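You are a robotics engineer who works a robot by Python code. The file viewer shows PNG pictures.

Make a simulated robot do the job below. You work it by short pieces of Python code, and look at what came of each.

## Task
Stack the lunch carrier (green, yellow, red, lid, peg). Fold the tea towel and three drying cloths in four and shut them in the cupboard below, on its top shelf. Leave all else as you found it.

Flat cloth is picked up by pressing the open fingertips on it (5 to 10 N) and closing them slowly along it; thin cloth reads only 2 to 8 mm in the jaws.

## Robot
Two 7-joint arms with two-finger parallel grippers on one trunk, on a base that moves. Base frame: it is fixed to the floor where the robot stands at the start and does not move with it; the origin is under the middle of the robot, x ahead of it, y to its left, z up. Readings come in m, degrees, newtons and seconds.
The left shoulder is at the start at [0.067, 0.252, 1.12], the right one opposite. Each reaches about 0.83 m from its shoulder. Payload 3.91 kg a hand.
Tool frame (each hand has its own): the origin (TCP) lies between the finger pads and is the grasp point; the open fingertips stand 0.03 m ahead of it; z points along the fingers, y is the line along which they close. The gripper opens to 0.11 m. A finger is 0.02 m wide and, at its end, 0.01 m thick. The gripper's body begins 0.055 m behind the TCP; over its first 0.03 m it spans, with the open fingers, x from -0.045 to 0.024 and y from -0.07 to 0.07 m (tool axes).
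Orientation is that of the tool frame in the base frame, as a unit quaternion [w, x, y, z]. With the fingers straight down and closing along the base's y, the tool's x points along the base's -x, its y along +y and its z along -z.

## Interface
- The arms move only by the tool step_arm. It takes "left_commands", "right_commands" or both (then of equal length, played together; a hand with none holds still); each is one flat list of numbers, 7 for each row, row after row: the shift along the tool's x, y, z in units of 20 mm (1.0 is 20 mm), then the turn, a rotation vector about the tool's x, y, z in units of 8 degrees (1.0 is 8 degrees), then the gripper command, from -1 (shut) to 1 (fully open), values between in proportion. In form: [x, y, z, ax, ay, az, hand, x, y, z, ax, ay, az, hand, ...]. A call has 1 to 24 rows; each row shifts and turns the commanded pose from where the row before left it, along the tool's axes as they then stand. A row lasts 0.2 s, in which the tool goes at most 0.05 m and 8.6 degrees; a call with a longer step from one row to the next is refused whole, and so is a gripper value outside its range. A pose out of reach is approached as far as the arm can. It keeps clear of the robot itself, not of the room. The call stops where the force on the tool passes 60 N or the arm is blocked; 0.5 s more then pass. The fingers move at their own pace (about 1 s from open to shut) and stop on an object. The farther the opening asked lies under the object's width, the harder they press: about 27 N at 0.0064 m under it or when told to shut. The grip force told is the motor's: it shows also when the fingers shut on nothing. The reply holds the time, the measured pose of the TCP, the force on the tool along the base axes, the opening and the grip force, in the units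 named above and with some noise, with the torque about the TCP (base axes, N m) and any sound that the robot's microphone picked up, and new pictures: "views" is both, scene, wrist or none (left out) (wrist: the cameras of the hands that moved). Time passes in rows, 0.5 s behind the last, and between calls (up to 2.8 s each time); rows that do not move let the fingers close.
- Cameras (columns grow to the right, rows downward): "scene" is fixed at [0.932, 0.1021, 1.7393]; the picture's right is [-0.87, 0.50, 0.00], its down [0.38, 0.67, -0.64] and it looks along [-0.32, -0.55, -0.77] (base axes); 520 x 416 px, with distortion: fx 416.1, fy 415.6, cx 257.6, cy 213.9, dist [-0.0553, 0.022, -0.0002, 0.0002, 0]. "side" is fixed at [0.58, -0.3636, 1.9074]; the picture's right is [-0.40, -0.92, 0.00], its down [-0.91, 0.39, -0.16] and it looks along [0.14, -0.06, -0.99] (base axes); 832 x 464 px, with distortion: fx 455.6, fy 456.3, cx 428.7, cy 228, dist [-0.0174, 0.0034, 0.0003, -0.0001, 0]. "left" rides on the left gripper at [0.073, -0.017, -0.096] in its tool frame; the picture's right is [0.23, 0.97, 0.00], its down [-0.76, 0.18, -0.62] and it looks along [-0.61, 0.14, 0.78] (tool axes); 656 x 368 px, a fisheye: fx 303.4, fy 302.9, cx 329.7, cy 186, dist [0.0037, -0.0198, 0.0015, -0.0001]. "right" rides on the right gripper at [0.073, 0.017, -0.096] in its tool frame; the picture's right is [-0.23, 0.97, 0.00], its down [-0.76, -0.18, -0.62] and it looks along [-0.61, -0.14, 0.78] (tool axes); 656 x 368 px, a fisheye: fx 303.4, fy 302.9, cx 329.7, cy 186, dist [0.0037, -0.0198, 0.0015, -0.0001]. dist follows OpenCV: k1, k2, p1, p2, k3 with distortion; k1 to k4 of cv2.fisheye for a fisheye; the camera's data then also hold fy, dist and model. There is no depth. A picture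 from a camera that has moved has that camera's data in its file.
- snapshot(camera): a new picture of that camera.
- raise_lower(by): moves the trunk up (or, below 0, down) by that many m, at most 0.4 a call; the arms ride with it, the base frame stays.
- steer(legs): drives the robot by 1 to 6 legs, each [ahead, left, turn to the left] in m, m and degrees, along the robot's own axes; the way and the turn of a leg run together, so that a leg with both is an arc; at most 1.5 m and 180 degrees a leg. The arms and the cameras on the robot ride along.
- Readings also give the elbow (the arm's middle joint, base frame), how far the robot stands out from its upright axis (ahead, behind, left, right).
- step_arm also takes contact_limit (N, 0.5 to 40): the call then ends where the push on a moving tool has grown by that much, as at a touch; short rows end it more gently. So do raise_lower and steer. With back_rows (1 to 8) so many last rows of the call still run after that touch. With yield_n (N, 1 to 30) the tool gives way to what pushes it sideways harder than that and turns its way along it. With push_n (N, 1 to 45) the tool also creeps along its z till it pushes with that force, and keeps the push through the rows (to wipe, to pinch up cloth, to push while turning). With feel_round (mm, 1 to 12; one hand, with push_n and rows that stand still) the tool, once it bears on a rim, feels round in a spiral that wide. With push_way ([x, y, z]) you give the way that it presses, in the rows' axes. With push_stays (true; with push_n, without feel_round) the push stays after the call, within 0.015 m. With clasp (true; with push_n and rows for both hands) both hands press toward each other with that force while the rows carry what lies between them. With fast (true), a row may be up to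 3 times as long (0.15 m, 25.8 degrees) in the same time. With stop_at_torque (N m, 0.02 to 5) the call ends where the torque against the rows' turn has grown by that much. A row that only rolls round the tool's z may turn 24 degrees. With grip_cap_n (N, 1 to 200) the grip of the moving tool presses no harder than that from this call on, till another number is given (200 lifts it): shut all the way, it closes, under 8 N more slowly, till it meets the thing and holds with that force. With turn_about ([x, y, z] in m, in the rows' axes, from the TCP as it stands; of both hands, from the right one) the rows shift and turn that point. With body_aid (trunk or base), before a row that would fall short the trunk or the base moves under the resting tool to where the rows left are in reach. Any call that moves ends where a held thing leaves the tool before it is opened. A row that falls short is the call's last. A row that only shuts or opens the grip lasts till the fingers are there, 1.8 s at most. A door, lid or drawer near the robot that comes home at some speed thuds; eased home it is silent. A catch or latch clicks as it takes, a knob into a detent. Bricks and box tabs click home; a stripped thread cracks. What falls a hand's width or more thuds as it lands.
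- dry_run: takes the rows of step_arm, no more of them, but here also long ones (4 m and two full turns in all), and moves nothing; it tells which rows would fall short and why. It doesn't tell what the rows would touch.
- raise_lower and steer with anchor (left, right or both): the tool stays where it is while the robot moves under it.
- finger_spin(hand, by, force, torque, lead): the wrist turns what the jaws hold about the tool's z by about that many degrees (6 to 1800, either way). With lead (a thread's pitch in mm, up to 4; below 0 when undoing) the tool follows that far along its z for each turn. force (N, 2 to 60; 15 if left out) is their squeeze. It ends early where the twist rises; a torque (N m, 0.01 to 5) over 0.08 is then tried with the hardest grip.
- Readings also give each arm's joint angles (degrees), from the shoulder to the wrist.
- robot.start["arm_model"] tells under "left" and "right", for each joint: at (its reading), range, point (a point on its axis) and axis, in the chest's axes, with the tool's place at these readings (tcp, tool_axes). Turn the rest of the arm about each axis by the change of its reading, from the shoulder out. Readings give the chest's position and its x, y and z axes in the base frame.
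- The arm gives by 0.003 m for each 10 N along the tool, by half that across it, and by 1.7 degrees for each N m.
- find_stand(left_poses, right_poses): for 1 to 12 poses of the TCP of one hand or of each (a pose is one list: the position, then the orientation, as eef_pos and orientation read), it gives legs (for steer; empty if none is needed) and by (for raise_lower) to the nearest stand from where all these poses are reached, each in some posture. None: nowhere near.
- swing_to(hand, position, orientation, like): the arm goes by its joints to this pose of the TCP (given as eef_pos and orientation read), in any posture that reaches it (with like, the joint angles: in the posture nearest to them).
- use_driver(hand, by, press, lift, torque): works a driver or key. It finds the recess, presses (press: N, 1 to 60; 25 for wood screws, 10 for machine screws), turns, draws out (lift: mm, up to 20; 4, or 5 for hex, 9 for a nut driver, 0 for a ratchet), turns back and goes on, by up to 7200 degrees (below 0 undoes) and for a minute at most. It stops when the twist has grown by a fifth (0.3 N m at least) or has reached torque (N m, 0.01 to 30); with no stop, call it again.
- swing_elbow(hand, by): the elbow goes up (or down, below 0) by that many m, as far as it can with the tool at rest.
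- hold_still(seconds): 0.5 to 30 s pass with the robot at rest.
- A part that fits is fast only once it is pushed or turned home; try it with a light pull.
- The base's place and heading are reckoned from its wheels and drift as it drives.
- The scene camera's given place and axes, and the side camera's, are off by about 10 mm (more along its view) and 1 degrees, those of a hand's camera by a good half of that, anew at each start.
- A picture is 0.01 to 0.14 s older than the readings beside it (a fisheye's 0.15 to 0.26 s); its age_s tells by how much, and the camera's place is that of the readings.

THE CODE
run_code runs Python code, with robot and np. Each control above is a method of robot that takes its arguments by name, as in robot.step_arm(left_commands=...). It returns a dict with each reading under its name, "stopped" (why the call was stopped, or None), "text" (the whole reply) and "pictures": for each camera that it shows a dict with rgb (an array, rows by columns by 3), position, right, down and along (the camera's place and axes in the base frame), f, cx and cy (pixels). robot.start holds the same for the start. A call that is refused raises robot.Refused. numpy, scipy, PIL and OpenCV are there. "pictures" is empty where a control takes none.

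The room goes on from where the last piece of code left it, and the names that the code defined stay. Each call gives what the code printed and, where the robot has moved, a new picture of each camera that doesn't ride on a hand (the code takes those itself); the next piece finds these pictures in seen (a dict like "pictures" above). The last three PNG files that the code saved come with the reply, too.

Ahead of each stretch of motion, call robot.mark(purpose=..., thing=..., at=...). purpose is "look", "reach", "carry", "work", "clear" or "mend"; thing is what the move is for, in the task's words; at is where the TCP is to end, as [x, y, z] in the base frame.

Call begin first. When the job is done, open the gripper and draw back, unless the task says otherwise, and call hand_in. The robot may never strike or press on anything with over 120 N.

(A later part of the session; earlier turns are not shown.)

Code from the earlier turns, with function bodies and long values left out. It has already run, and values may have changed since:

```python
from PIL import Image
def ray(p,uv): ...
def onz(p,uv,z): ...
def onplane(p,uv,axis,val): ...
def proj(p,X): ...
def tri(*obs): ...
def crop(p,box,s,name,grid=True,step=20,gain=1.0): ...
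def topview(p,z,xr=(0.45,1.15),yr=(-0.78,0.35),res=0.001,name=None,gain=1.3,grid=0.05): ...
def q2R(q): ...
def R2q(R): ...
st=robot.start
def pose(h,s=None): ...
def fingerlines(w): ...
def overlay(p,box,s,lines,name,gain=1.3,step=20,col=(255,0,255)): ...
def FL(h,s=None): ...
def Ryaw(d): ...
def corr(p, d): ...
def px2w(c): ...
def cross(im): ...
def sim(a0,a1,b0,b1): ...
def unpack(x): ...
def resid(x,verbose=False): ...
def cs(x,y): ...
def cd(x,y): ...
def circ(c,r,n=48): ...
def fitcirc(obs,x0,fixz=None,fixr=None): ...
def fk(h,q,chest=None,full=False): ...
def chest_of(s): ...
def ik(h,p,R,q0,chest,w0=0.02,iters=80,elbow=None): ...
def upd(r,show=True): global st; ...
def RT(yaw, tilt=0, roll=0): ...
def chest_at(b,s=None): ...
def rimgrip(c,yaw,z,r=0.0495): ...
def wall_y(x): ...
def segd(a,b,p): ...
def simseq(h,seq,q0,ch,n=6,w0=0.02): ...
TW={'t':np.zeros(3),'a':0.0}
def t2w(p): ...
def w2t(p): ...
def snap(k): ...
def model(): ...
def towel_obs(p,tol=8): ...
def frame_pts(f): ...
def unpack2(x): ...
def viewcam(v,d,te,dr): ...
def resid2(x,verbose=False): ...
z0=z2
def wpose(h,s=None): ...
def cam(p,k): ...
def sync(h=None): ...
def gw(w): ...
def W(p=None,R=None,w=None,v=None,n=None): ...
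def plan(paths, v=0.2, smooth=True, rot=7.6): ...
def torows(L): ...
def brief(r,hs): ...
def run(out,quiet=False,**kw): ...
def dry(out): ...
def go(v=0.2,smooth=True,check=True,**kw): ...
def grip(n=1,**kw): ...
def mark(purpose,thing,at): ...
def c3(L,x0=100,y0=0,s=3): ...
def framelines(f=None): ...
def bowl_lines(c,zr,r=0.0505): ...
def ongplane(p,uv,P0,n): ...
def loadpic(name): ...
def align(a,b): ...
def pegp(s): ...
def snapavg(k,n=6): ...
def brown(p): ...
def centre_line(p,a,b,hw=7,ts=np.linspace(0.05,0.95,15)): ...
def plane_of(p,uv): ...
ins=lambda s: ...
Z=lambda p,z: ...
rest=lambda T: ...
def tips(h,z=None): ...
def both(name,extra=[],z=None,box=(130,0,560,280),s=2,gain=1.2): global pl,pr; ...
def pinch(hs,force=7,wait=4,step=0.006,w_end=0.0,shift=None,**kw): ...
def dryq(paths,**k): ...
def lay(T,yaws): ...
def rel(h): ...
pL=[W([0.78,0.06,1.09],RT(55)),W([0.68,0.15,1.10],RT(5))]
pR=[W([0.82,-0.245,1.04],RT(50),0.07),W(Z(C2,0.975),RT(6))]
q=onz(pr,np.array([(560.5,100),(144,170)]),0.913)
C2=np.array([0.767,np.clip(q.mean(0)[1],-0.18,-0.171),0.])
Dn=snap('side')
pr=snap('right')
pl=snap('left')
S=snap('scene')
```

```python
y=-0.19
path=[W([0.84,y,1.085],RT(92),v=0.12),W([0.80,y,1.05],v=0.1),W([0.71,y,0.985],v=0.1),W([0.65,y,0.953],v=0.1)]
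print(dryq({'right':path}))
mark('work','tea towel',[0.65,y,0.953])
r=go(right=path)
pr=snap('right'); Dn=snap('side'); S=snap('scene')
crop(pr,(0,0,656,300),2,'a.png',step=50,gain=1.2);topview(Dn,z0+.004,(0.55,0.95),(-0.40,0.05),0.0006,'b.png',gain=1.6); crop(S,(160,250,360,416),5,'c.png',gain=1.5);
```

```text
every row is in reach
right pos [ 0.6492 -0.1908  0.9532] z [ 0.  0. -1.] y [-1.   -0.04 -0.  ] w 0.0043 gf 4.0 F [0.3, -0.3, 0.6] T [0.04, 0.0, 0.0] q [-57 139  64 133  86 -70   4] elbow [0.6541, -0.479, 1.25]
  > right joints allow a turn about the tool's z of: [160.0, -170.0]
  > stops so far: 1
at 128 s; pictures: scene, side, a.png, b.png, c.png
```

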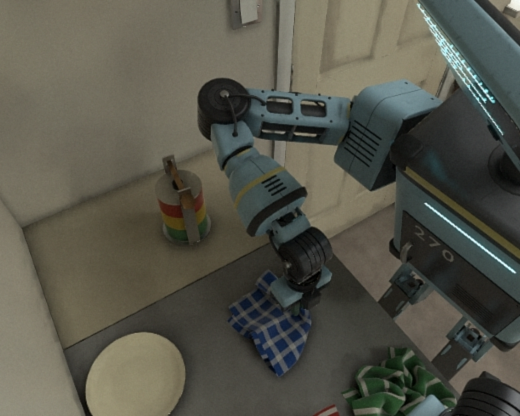

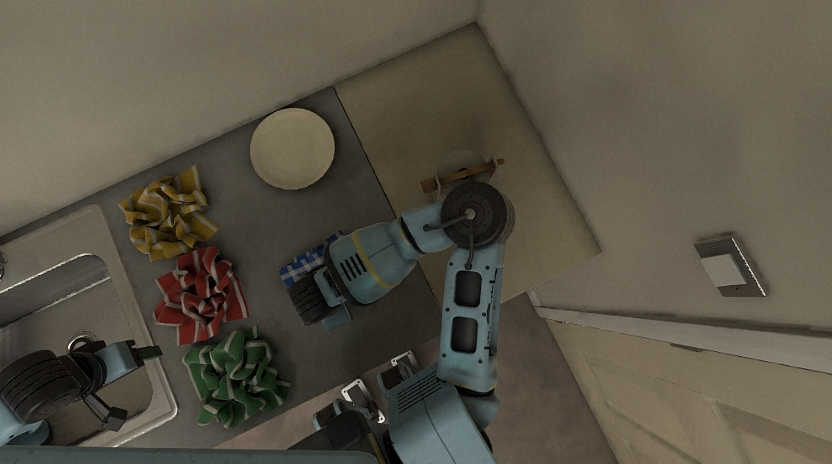

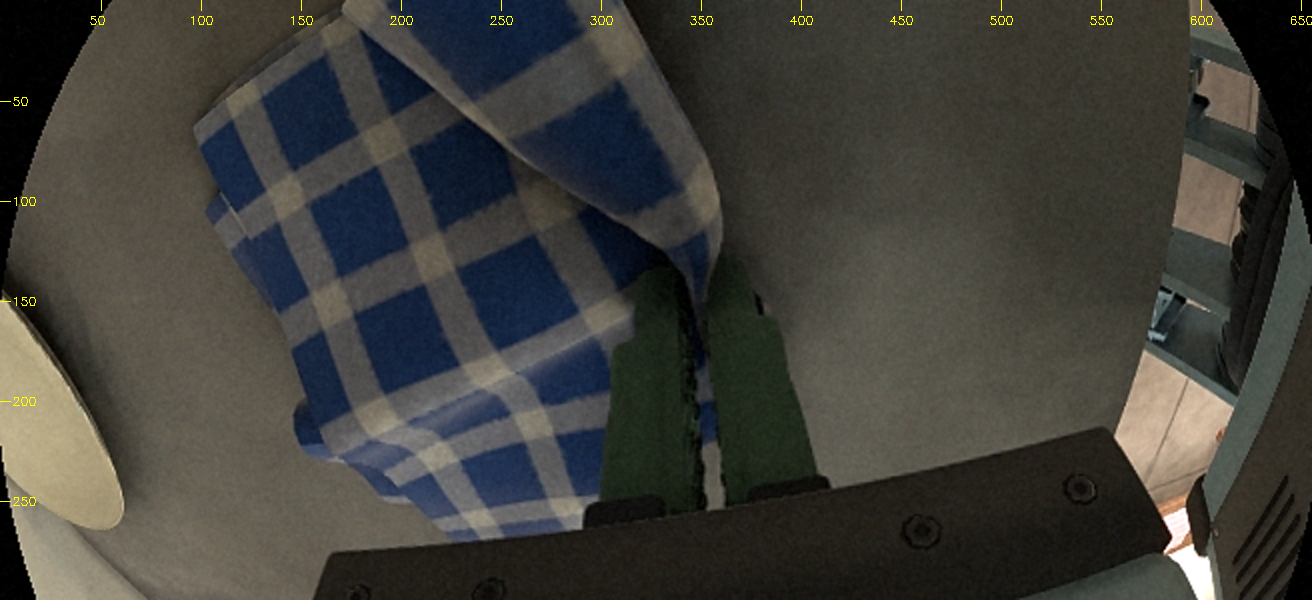

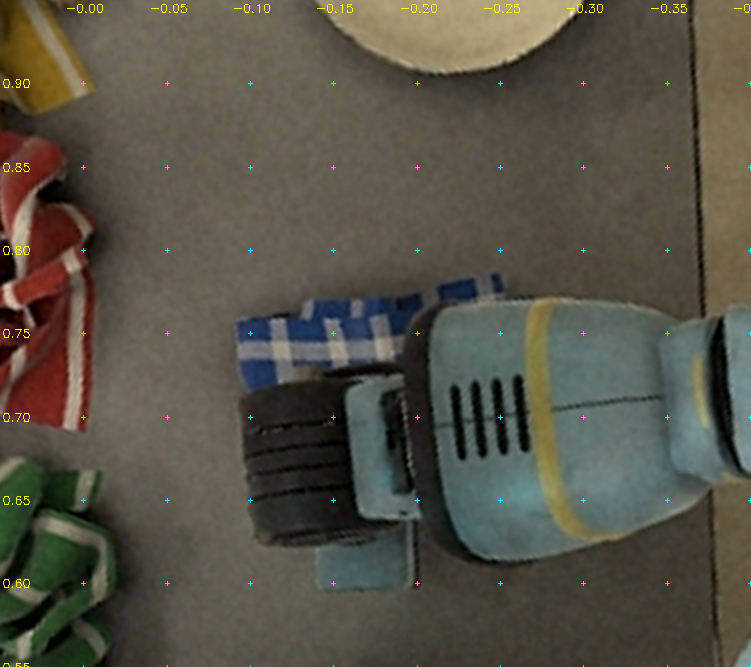

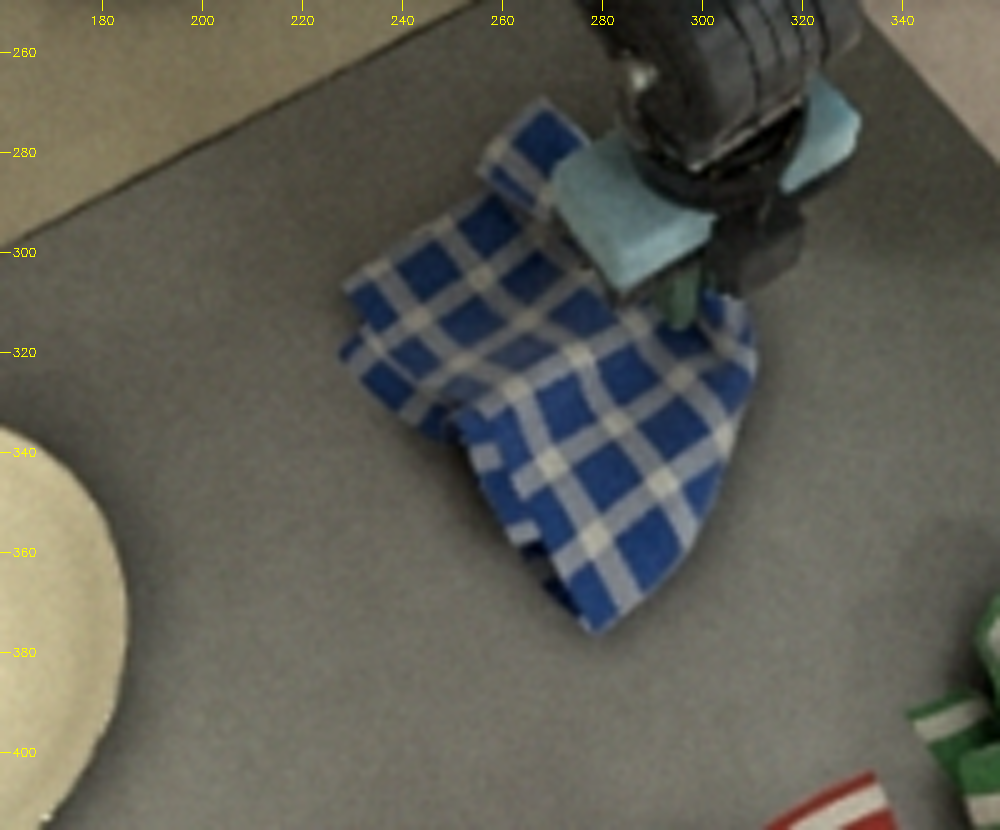

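```python
mark('mend','tea towel',[0.73,-0.22,1.09])
pR=[W([0.685,-0.2,1.01],v=0.12),W([0.735,-0.225,1.092],v=0.12)]
RLc=RT(-88,35)
pL=[W([0.69,0.09,1.11],RT(-40,15),0.06),W([0.70,0.0,1.12],RLc,0.06)]
print(RLc); print(dryq({'right':pR,'left':pL}))
r=go(right=pR,left=pL)
pr=snap('right'); pl=snap('left'); Dn=snap('side'); S=snap('scene')
Image.fromarray(np.vstack([crop(pr,(0,0,656,300),2,None,step=50,gain=1.2),crop(pl,(0,0,656,300),2,None,step=50,gain=1.2)])).save('a.png')
crop(Dn,(230,200,390,340),6,'b.png',gain=1.7); crop(S,(160,250,360,416),5,'c.png',gain=1.5);
```

```text
[[-0.0286  0.9994  0.02  ]
 [ 0.8187  0.0349 -0.5732]
 [-0.5736  0.     -0.8192]]
every row is in reach
left pos [0.7001 0.0002 1.1197] z [ 0.02 -0.58 -0.82] y [1.   0.04 0.  ] w 0.0603 gf 0.2 F [-0.1, -1.1, -0.5] T [0.09, 0.0, 0.05] q [101  34 -68 114 100 -75 -14] elbow [0.582, 0.3809, 1.1719]
right pos [ 0.7346 -0.2258  1.0916] z [-0.  0. -1.] y [-1.   -0.04  0.  ] w 0.0043 gf 4.6 F [-0.1, -0.2, -0.5] T [0.02, 0.0, -0.01] q [-44 133  73 117 107 -84 -19] elbow [0.6189, -0.508, 1.3039]
  > left joints allow a turn about the tool's z of: [150.0, -190.0]
  > right joints allow a turn about the tool's z of: [200.0, -150.0]
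  > stops so far: 1
at 132 s; pictures: scene, side, a.png, b.png, c.png
```

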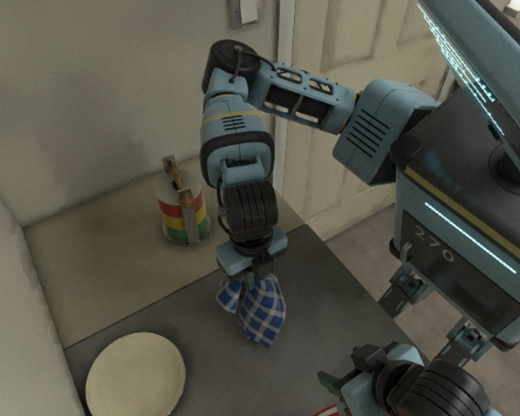

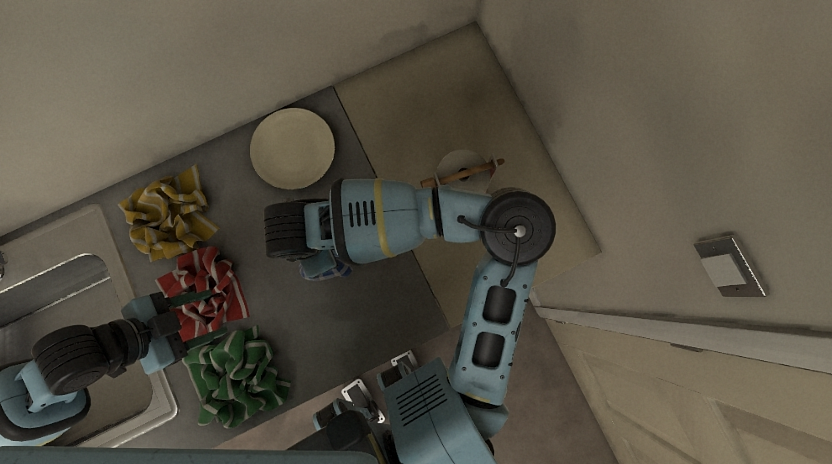

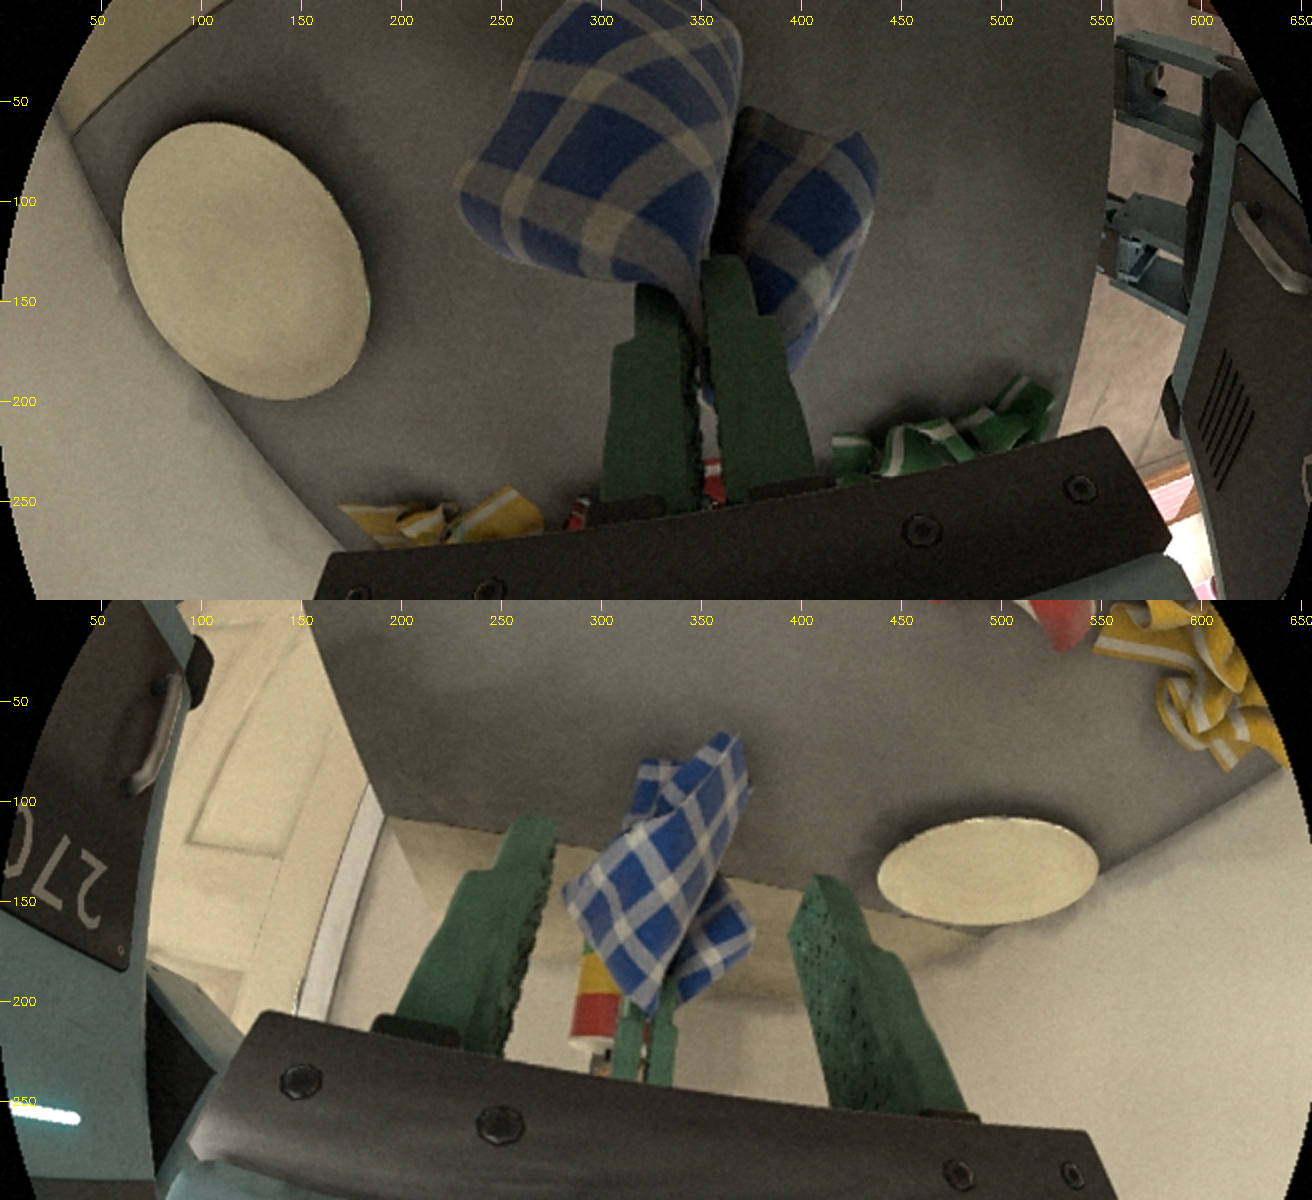

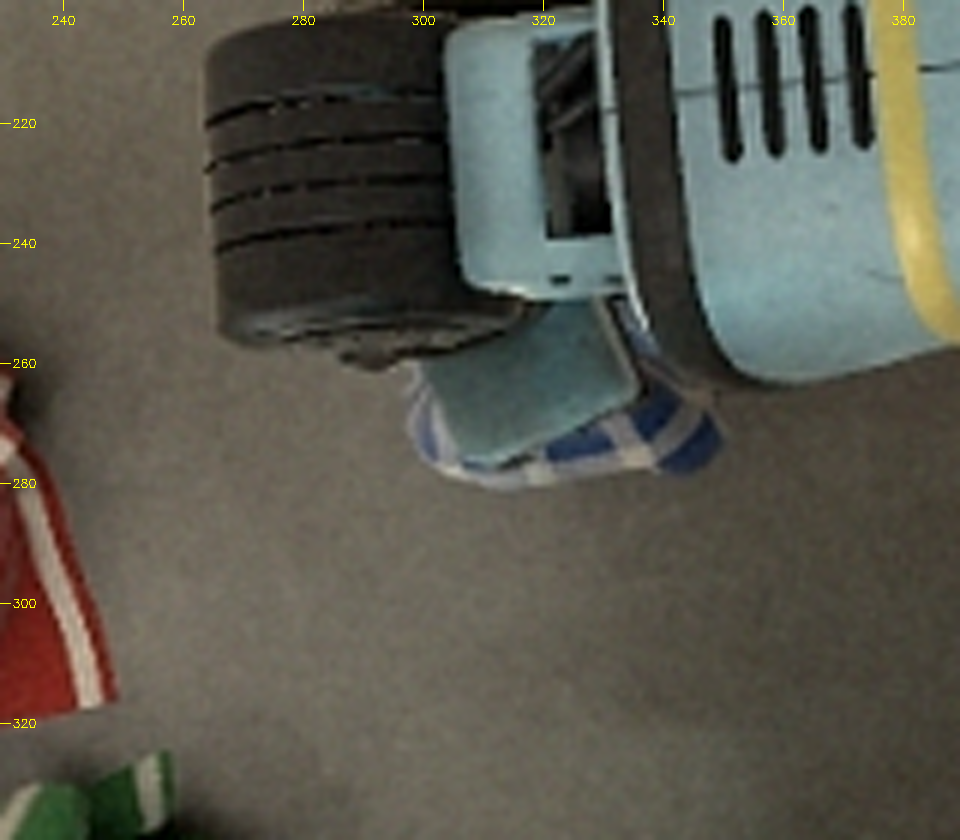

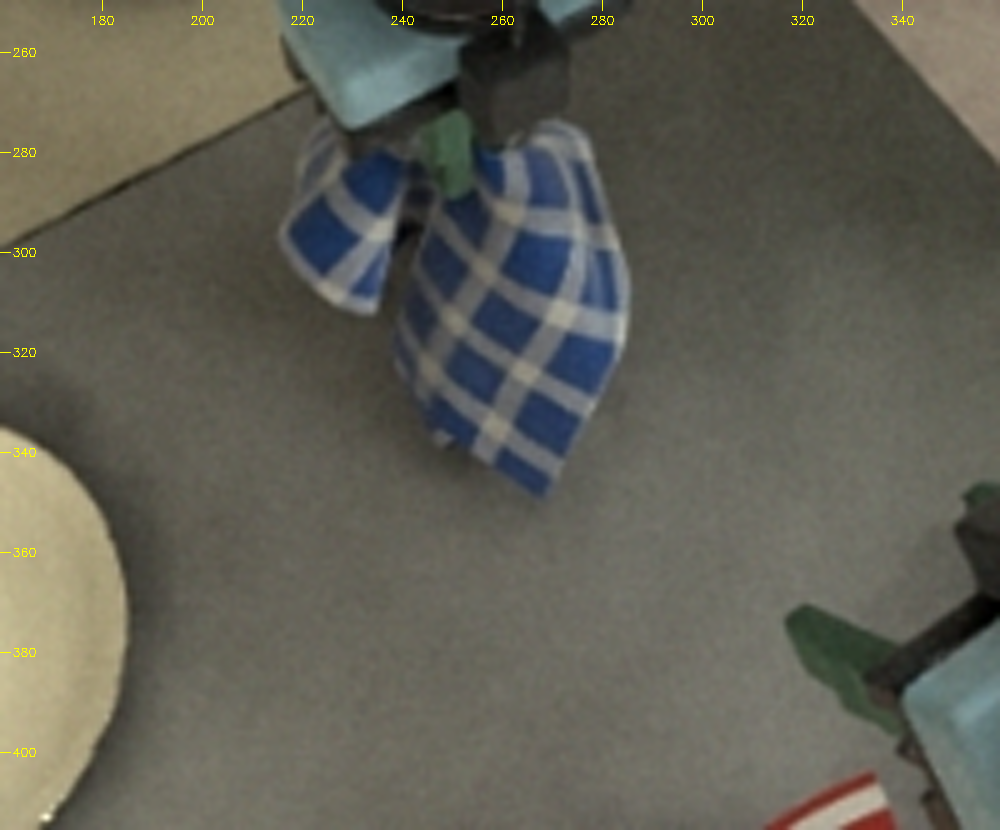

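```python
y=-0.2
path=[W([0.79,-0.21,1.08],RT(92),v=0.12),W([0.76,y,1.045],v=0.1),W([0.69,y,0.985],v=0.1),W([0.635,y,0.955],v=0.1)]
mark('mend','tea towel',[0.635,y,0.955])
r=go(right=path)
pr=snap('right'); pl=snap('left'); Dn=snap('side'); S=snap('scene')
Image.fromarray(np.vstack([crop(pr,(0,0,656,300),2,None,step=50,gain=1.2),crop(pl,(0,0,656,300),2,None,step=50,gain=1.2)])).save('a.png')
crop(S,(180,250,380,416),5,'c.png',gain=1.5);
```

```text
right pos [ 0.6344 -0.2001  0.9547] z [ 0.    0.01 -1.  ] y [-1.   -0.04 -0.  ] w 0.0043 gf 5.3 F [0.3, -0.3, 0.3] T [0.03, 0.0, -0.01] q [-53 138  60 136  85 -68   7] elbow [0.6491, -0.482, 1.265]
  > right joints allow a turn about the tool's z of: [160.0, -180.0]
  > stops so far: 1
at 136 s; pictures: scene, side, a.png, c.png
```

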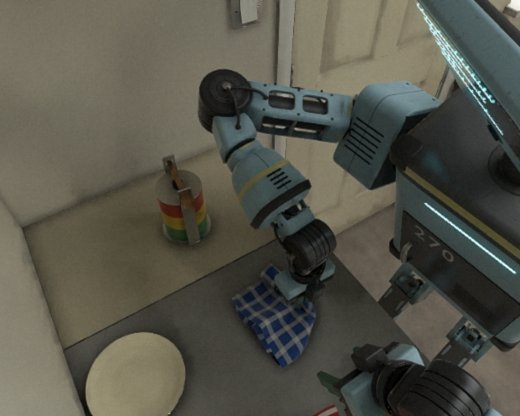

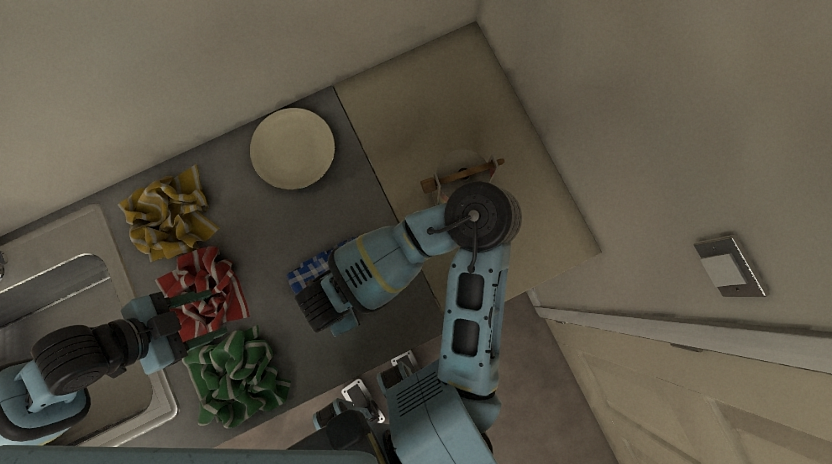

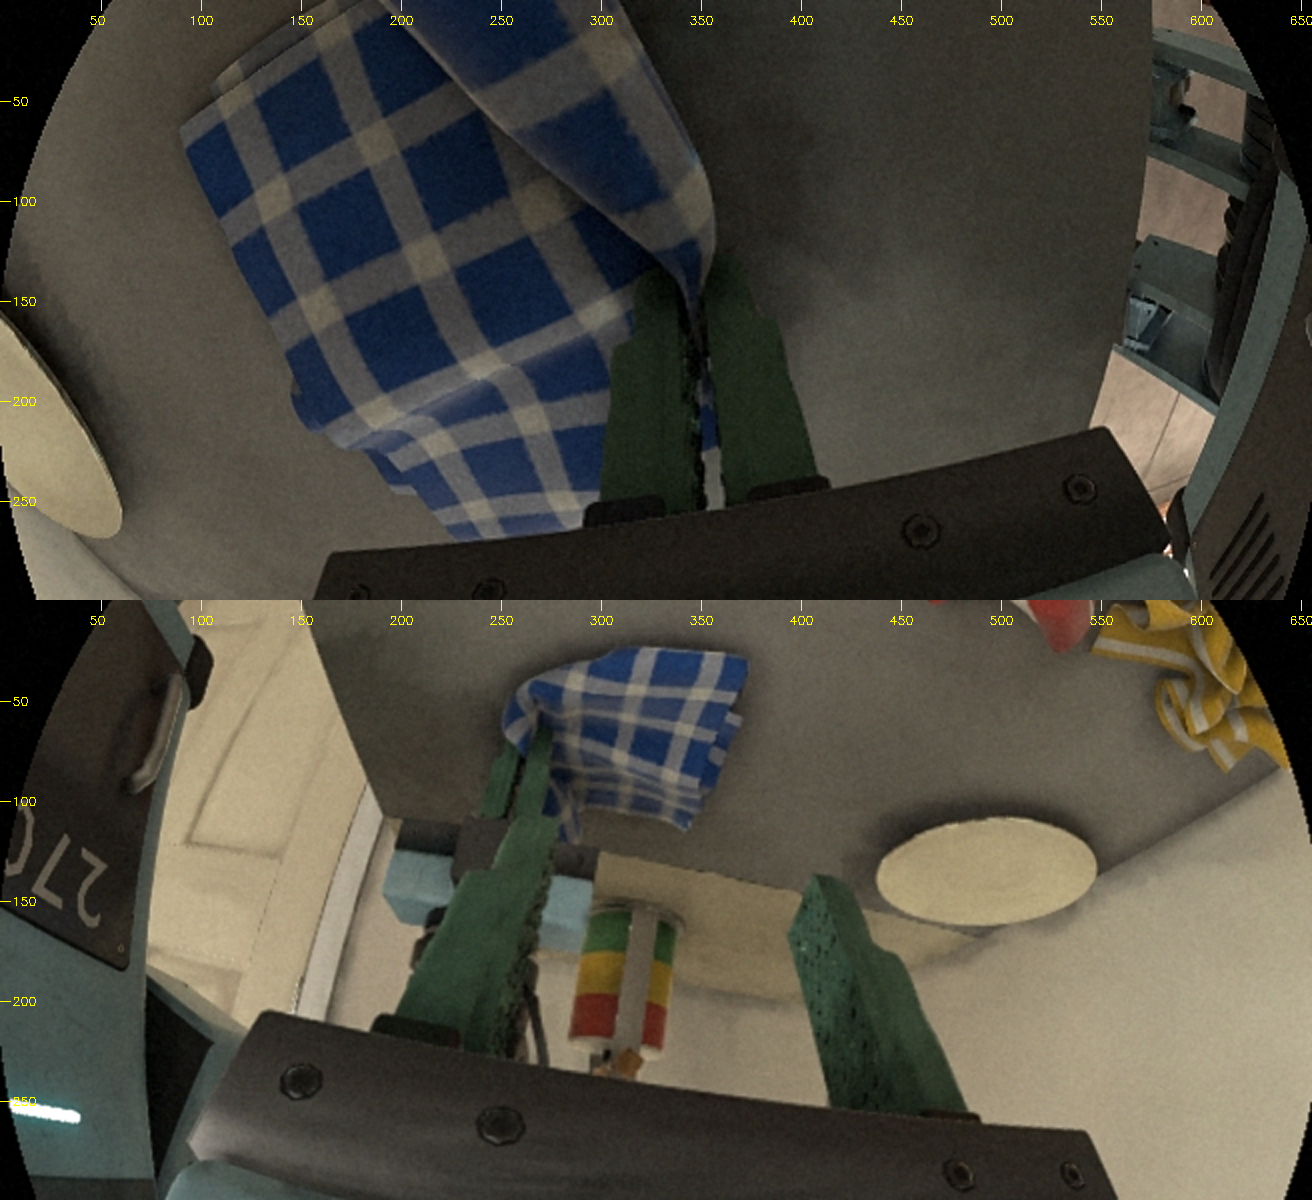

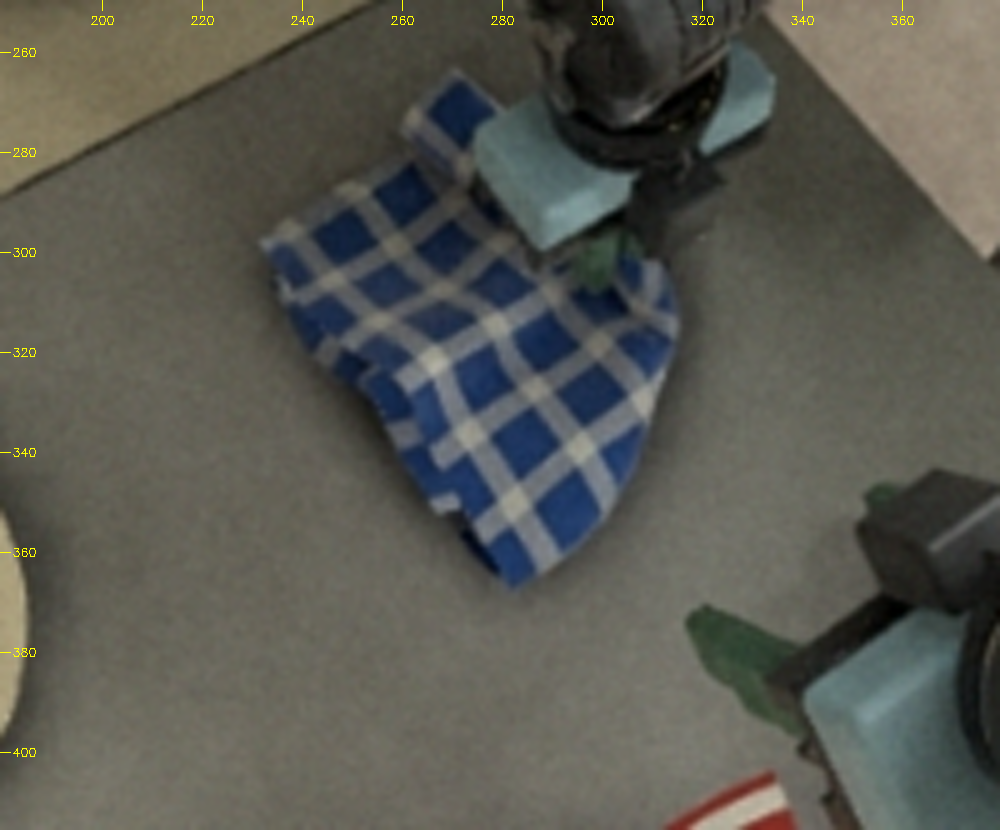

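```python
p,R=wpose('right')
mark('mend','tea towel',[0.74,-0.26,1.0])
pR=[W(p+[-0.002,0,0],w=0.02,n=2),W(p+[-0.02,-0.015,0],w=0.035,v=0.08),W(p+[-0.05,-0.075,0.002],w=0.035,v=0.08),W([0.62,-0.29,1.02],w=0.05),W([0.71,-0.285,1.04],RT(92,0))]
pL=[W(),W(),W(),W([0.705,-0.02,1.10],RT(-88,25),0.05),W([0.71,-0.07,1.05],RT(-88,10))]
print(dryq({'right':pR,'left':pL}))
r=go(right=pR,left=pL)
pr=snap('right'); pl=snap('left'); Dn=snap('side'); S=snap('scene')
Image.fromarray(np.vstack([crop(pr,(0,0,656,300),2,None,step=50,gain=1.2),crop(pl,(0,0,656,300),2,None,step=50,gain=1.2)])).save('a.png')
Image.fromarray(np.hstack([topview(p_,z0+.008,(0.55,0.85),(-0.35,-0.05),0.0006,None,gain=1.5) for p_ in (Dn,S,pl)])).save('b.png')
```

```text
right hand would fall short: row 7, 8, 9, 10 (row 7: joint 4 at its end ; short by 0.005 m and 0.0 degrees; another posture of the arm reaches the last pose)
Traceback (most recent call last):
  File "code69", line 7, in <module>
    r=go(right=pR,left=pL)
  File "code17", line 84, in go
    if 'would fall short' in t: raise RuntimeError(t)
                                ^^^^^^^^^^^^^^^^^^^^^
RuntimeError: right hand would fall short: row 7, 8, 9, 10 (row 7: joint 4 at its end (1 is at the shoulder); short by 0.005 m and 0.0 degrees; another posture of the arm reaches the last pose; with body_aid the robot looks for a place from which the rows are in reach)
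at 136 s; pictures: scene, side
```

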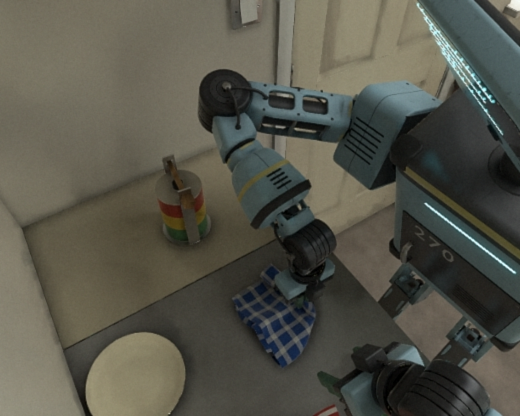

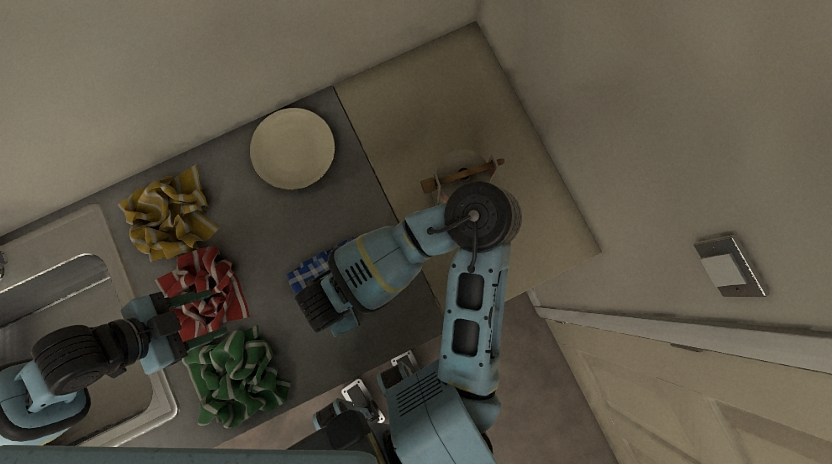

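```python
pR=[W(p+[-0.002,0,0],w=0.02,n=2),W(p+[-0.018,-0.015,0],RT(92,0,-5),w=0.035,v=0.08),W(p+[-0.04,-0.075,0.004],RT(92,0,-14),w=0.035,v=0.08),W([0.635,-0.29,1.02],RT(92,0,-7),w=0.05),W([0.71,-0.285,1.04],RT(92,0))]
print(dryq({'right':pR,'left':pL}))
r=go(right=pR,left=pL)
def look3(xr_,yr_,z=None,res=0.0006,g=1.5):
    global pr,pl,Dn,S
    pr=snap('right'); pl=snap('left'); Dn=snap('side'); S=snap('scene')
    Image.fromarray(np.vstack([crop(pr,(0,0,656,300),2,None,step=50,gain=1.2),crop(pl,(0,0,656,300),2,None,step=50,gain=1.2)])).save('a.png')
    T=[topview(p_,z or z0+.008,xr_,yr_,res,None,gain=g) for p_ in (Dn,S,pl,pr)]
    Image.fromarray(np.vstack([np.hstack(T[:2]),np.hstack(T[2:])])).save('b.png')
look3((0.55,0.85),(-0.37,-0.03))
```

```text
every row is in reach
left pos [ 0.7101 -0.0695  1.0493] z [ 0.01 -0.17 -0.99] y [ 1.    0.03 -0.  ] w 0.0505 gf 0.1 F [0.5, -0.6, -0.3] T [0.07, 0.07, 0.01] q [108  12 -84 100  91 -87  -6] elbow [0.6359, 0.2629, 1.2009]
right pos [ 0.7091 -0.285   1.0393] z [-0.  0. -1.] y [-1.   -0.04  0.  ] w 0.0503 gf 0.1 F [0.0, -0.5, -0.1] T [0.06, 0.0, 0.0] q [-38 124  57 126 102 -76 -23] elbow [0.5791, -0.5529, 1.2981]
  > left joints allow a turn about the tool's z of: [160.0, -180.0]
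  > right joints allow a turn about the tool's z of: [200.0, -150.0]
  > stops so far: 1
at 139 s; pictures: scene, side, a.png, b.png
```

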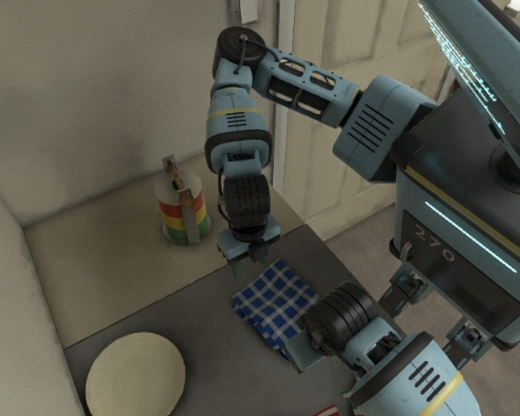

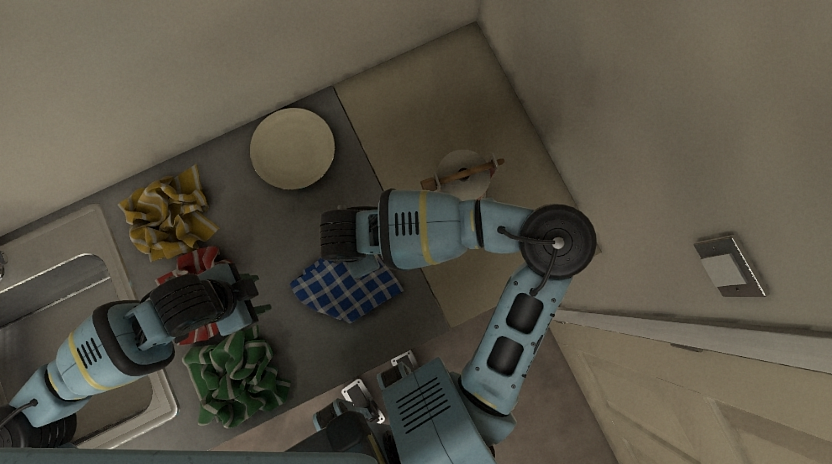

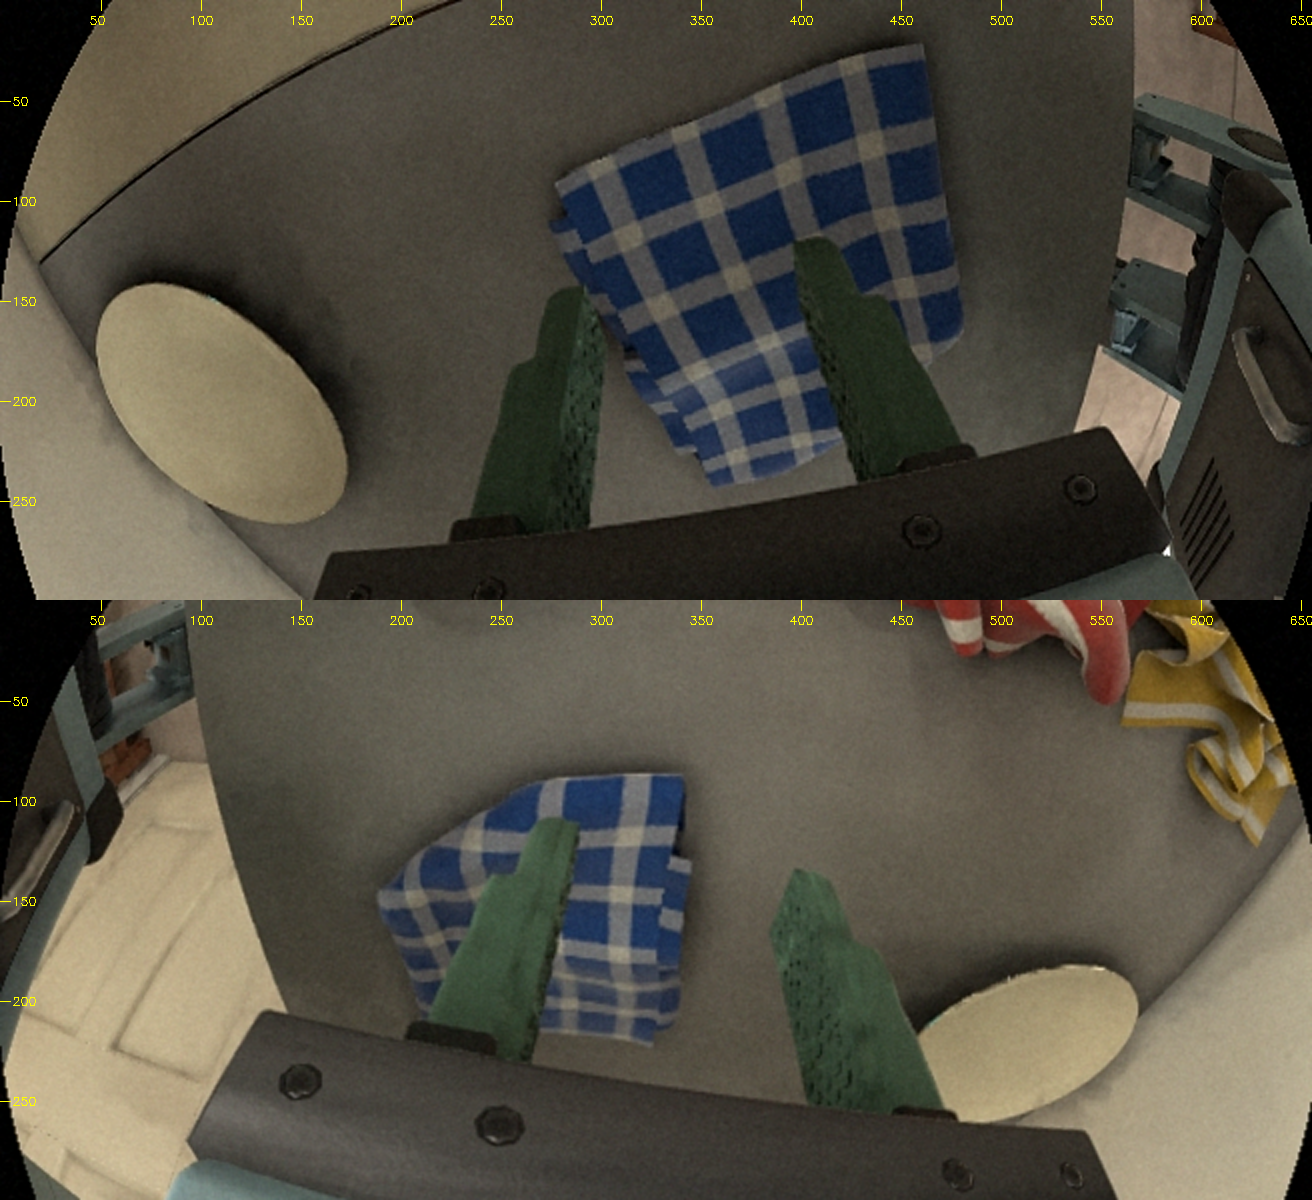

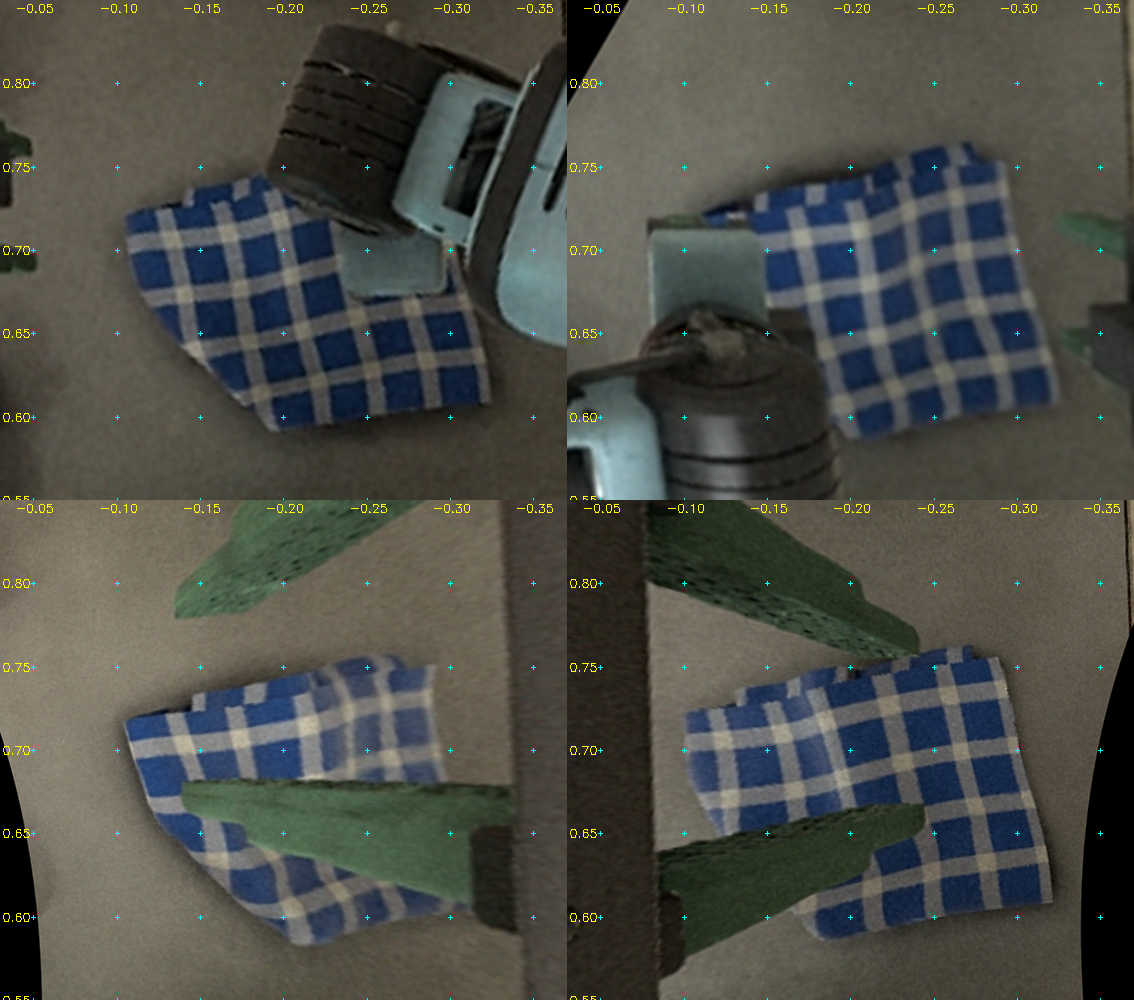

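```python
def tcp(tip,R): return np.array(tip,float)-0.03*R[:,2]
N_=np.array([0.633,-0.273,0]);F_=np.array([0.738,-0.243,0]); RN=RT(14,10); RF=RT(194,10)
pL=[W([0.655,-0.13,1.04],RT(-35,10)),W(tcp(Z(N_,0.96),RN),RN,0.045)]
pR=[W([0.765,-0.27,1.05],RT(150,5)),W(tcp(Z(F_,0.96),RF),RF,0.045)]
def rs(T,R): return [W(tcp(Z(T,0.92),R)),W(tcp(Z(T+[0.0,0.17,0],1.10),R)),W(tcp(Z(T+[0.04,-0.03,0],0.93),R))]
print(dryq({'left':pL,'right':pR})); print(dryq({'left':pL+rs(N_,RN),'right':pR+rs(F_,RF)}))
```

```text
left hand would fall short: row 14, 15, 16, 17 (row 14: the arm would meet the robot's body; short by 0.019 m and 6.0 degrees; no clear posture reaches the last pose from here; it does with the base -0.071 m ahead and -0.071 to the left; it does with the tool turned by [-29.0, -7.0, -5.0] degrees about the base axes)
left hand would fall short: row 11, 12, 13, 14, 21, 22, 23, 24 (row 11: the arm would meet the robot's body; short by 0.042 m and 13.0 degrees; no clear posture reaches the last pose from here; it does with the base 0.0 m ahead and -0.1 to the left)
right hand would fall short: row 16, 17, 18, 19, 20 (row 16: joint 1, 2 at its e
at 139 s; pictures: scene, side
```

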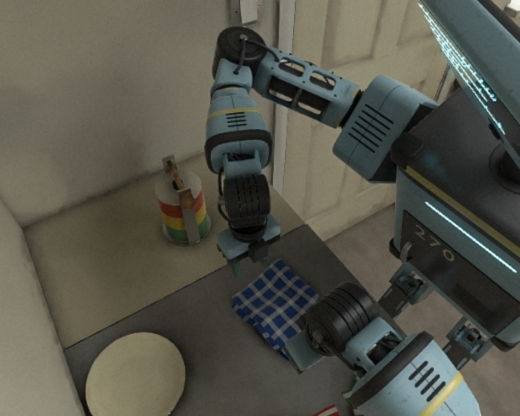

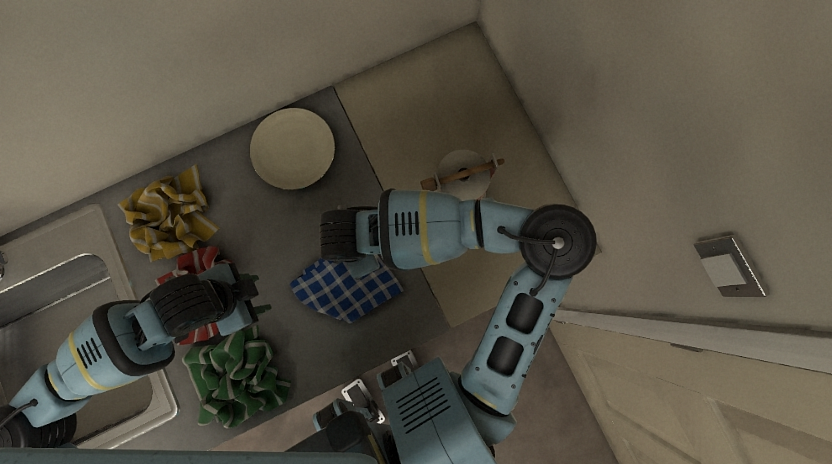

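```python
def base_now():
    x,y,h=st['robot x, y, heading']; p=t2w([x,y,0]); return np.array([p[0],p[1],h+TW['a']])
def dry_at(b,paths,**k):
    b0=base_now(); Rr=Ryaw(b0[2]-b[2]); new={}
    for h in paths:
        new[h]=[dict(w,p=None if w['p'] is None else Rr@(np.array(w['p'],float)-[b[0],b[1],0])+[b0[0],b0[1],0],R=None if w['R'] is None else Rr@w['R']) for w in paths[h]]
    return dryq(new,**k)
print(base_now())
for b in [(0.21,-0.15,2),(0.18,-0.13,2),(0.22,-0.11,-5)]:
    print(b); 
    print(' fix:',dry_at(b,{'left':pL+[W(tcp(Z(N_,0.92),RN))],'right':pR+[W(tcp(Z(F_,0.92),RF))]}))
    def rs2(T,R,yaw,T2): return [W(tcp(Z(T,0.92),R)),W(tcp(Z(T+[0.04,0.05,0],1.10),R)),W(tcp(Z(T2,1.10),RT(yaw,10)),RT(yaw,10)),W(tcp(Z(T2-np.array([.2,0,0]),0.93),RT(yaw,10)))]
    print(' rot:',dry_at(b,{'left':pL+rs2(N_,RN,-88,[0.80,-0.14,0]),'right':pR+rs2(F_,RF,92,[0.804,-0.25,0])}))
    print(' green:',dry_at(b,{'left':[W([0.54,0.16,1.05],RT(-90)),W([0.54,0.16,0.94]),W([0.56,-0.05,1.24]),W([0.86,-0.05,0.95])],'right':[W([0.55,-0.02,1.05],RT(90)),W([0.55,-0.02,0.94]),W([0.56,-0.31,1.24]),W([0.86,-0.31,0.95])]}))
```

```text
[ 0.2972 -0.0697  6.5303]
(0.21, -0.15, 2)
 fix: right hand would fall short: row 9, 10, 11, 12, 13, 14, 15, 16, 17 (row 9: joint 1, 2 at its end ; short by 0.016 m and 5.0 degrees; another posture of the arm reaches the last pose)
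 rot: right hand would fall short: row 5, 6, 7, 8, 9, 10, 11, 12, 13, 14, 15, 16, 17, 18, 19, 20, 21 (row 5: joint 1, 2 at its end ; short by 0.016 m and 5.0 degrees; another posture of the arm reaches the last pose)
 green: right hand would fall short: row 4, 5, 6, 7, 8, 9, 10, 11, 12, 13, 14, 22, 23, 24 (row 4: joint 1, 2 at its end ; short by 0.031 m and 0.0 degrees; another posture of the arm reaches the last pose)
(0.18, -0.13, 2)
 fix: right hand would fall short: row 9, 10, 11, 12, 13, 14, 15, 16, 17 (row 9: joint 1, 2 at its end ; short by 0.019 m and 5.0 degrees; another posture of the arm reaches the last pose)
 rot: right hand would fall short: row 5, 6, 7, 8, 9, 10, 11, 12, 13, 14, 15, 16, 17, 18, 19, 20, 21 (row 5: joint 1, 2 at its end ; short by 0.02 m and 6.0 degrees; another posture of the arm reaches the last pose)
 green: left hand would fall short: row 24 (row 24: the arm is stretched; short by 0.038 m and 0.0 degrees; the last pose is in reach with the trunk moved by -0.1 m)
right hand would fall short: row 4, 5, 6, 7, 8, 9, 10, 11, 12, 13, 21, 22, 23, 24 (row 4: joint 1, 2 at its end ; short by 0.042 m and 1.0 degrees; another posture of the a
(0.22, -0.11, -5)
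 fix: right hand would fall short: row 9, 10, 11, 12, 13, 14, 15, 16, 17, 18 (row 9: joint 1, 2 at its end ; short by 0.019 m and 6.0 degrees; another posture of the arm reaches the last pose)
 rot: right hand would fall short: row 5, 6, 7, 8, 9, 10, 11, 12, 13, 14, 15, 16, 17, 18, 19, 20, 21, 22 (row 5: joint 2 at its end ; short by 0.043 m and 13.0 degrees; another posture of the arm reaches the last pose)
 green: right hand would fall short: row 4, 5, 6, 7, 8, 9, 10, 11, 12, 13, 14, 20, 21, 22, 23, 24 (row 4: joint 1, 2 at its end ; short by 0.031 m and 1.0 degrees; another posture of the arm reaches the last pose)
at 139 s; pictures: scene, side
```

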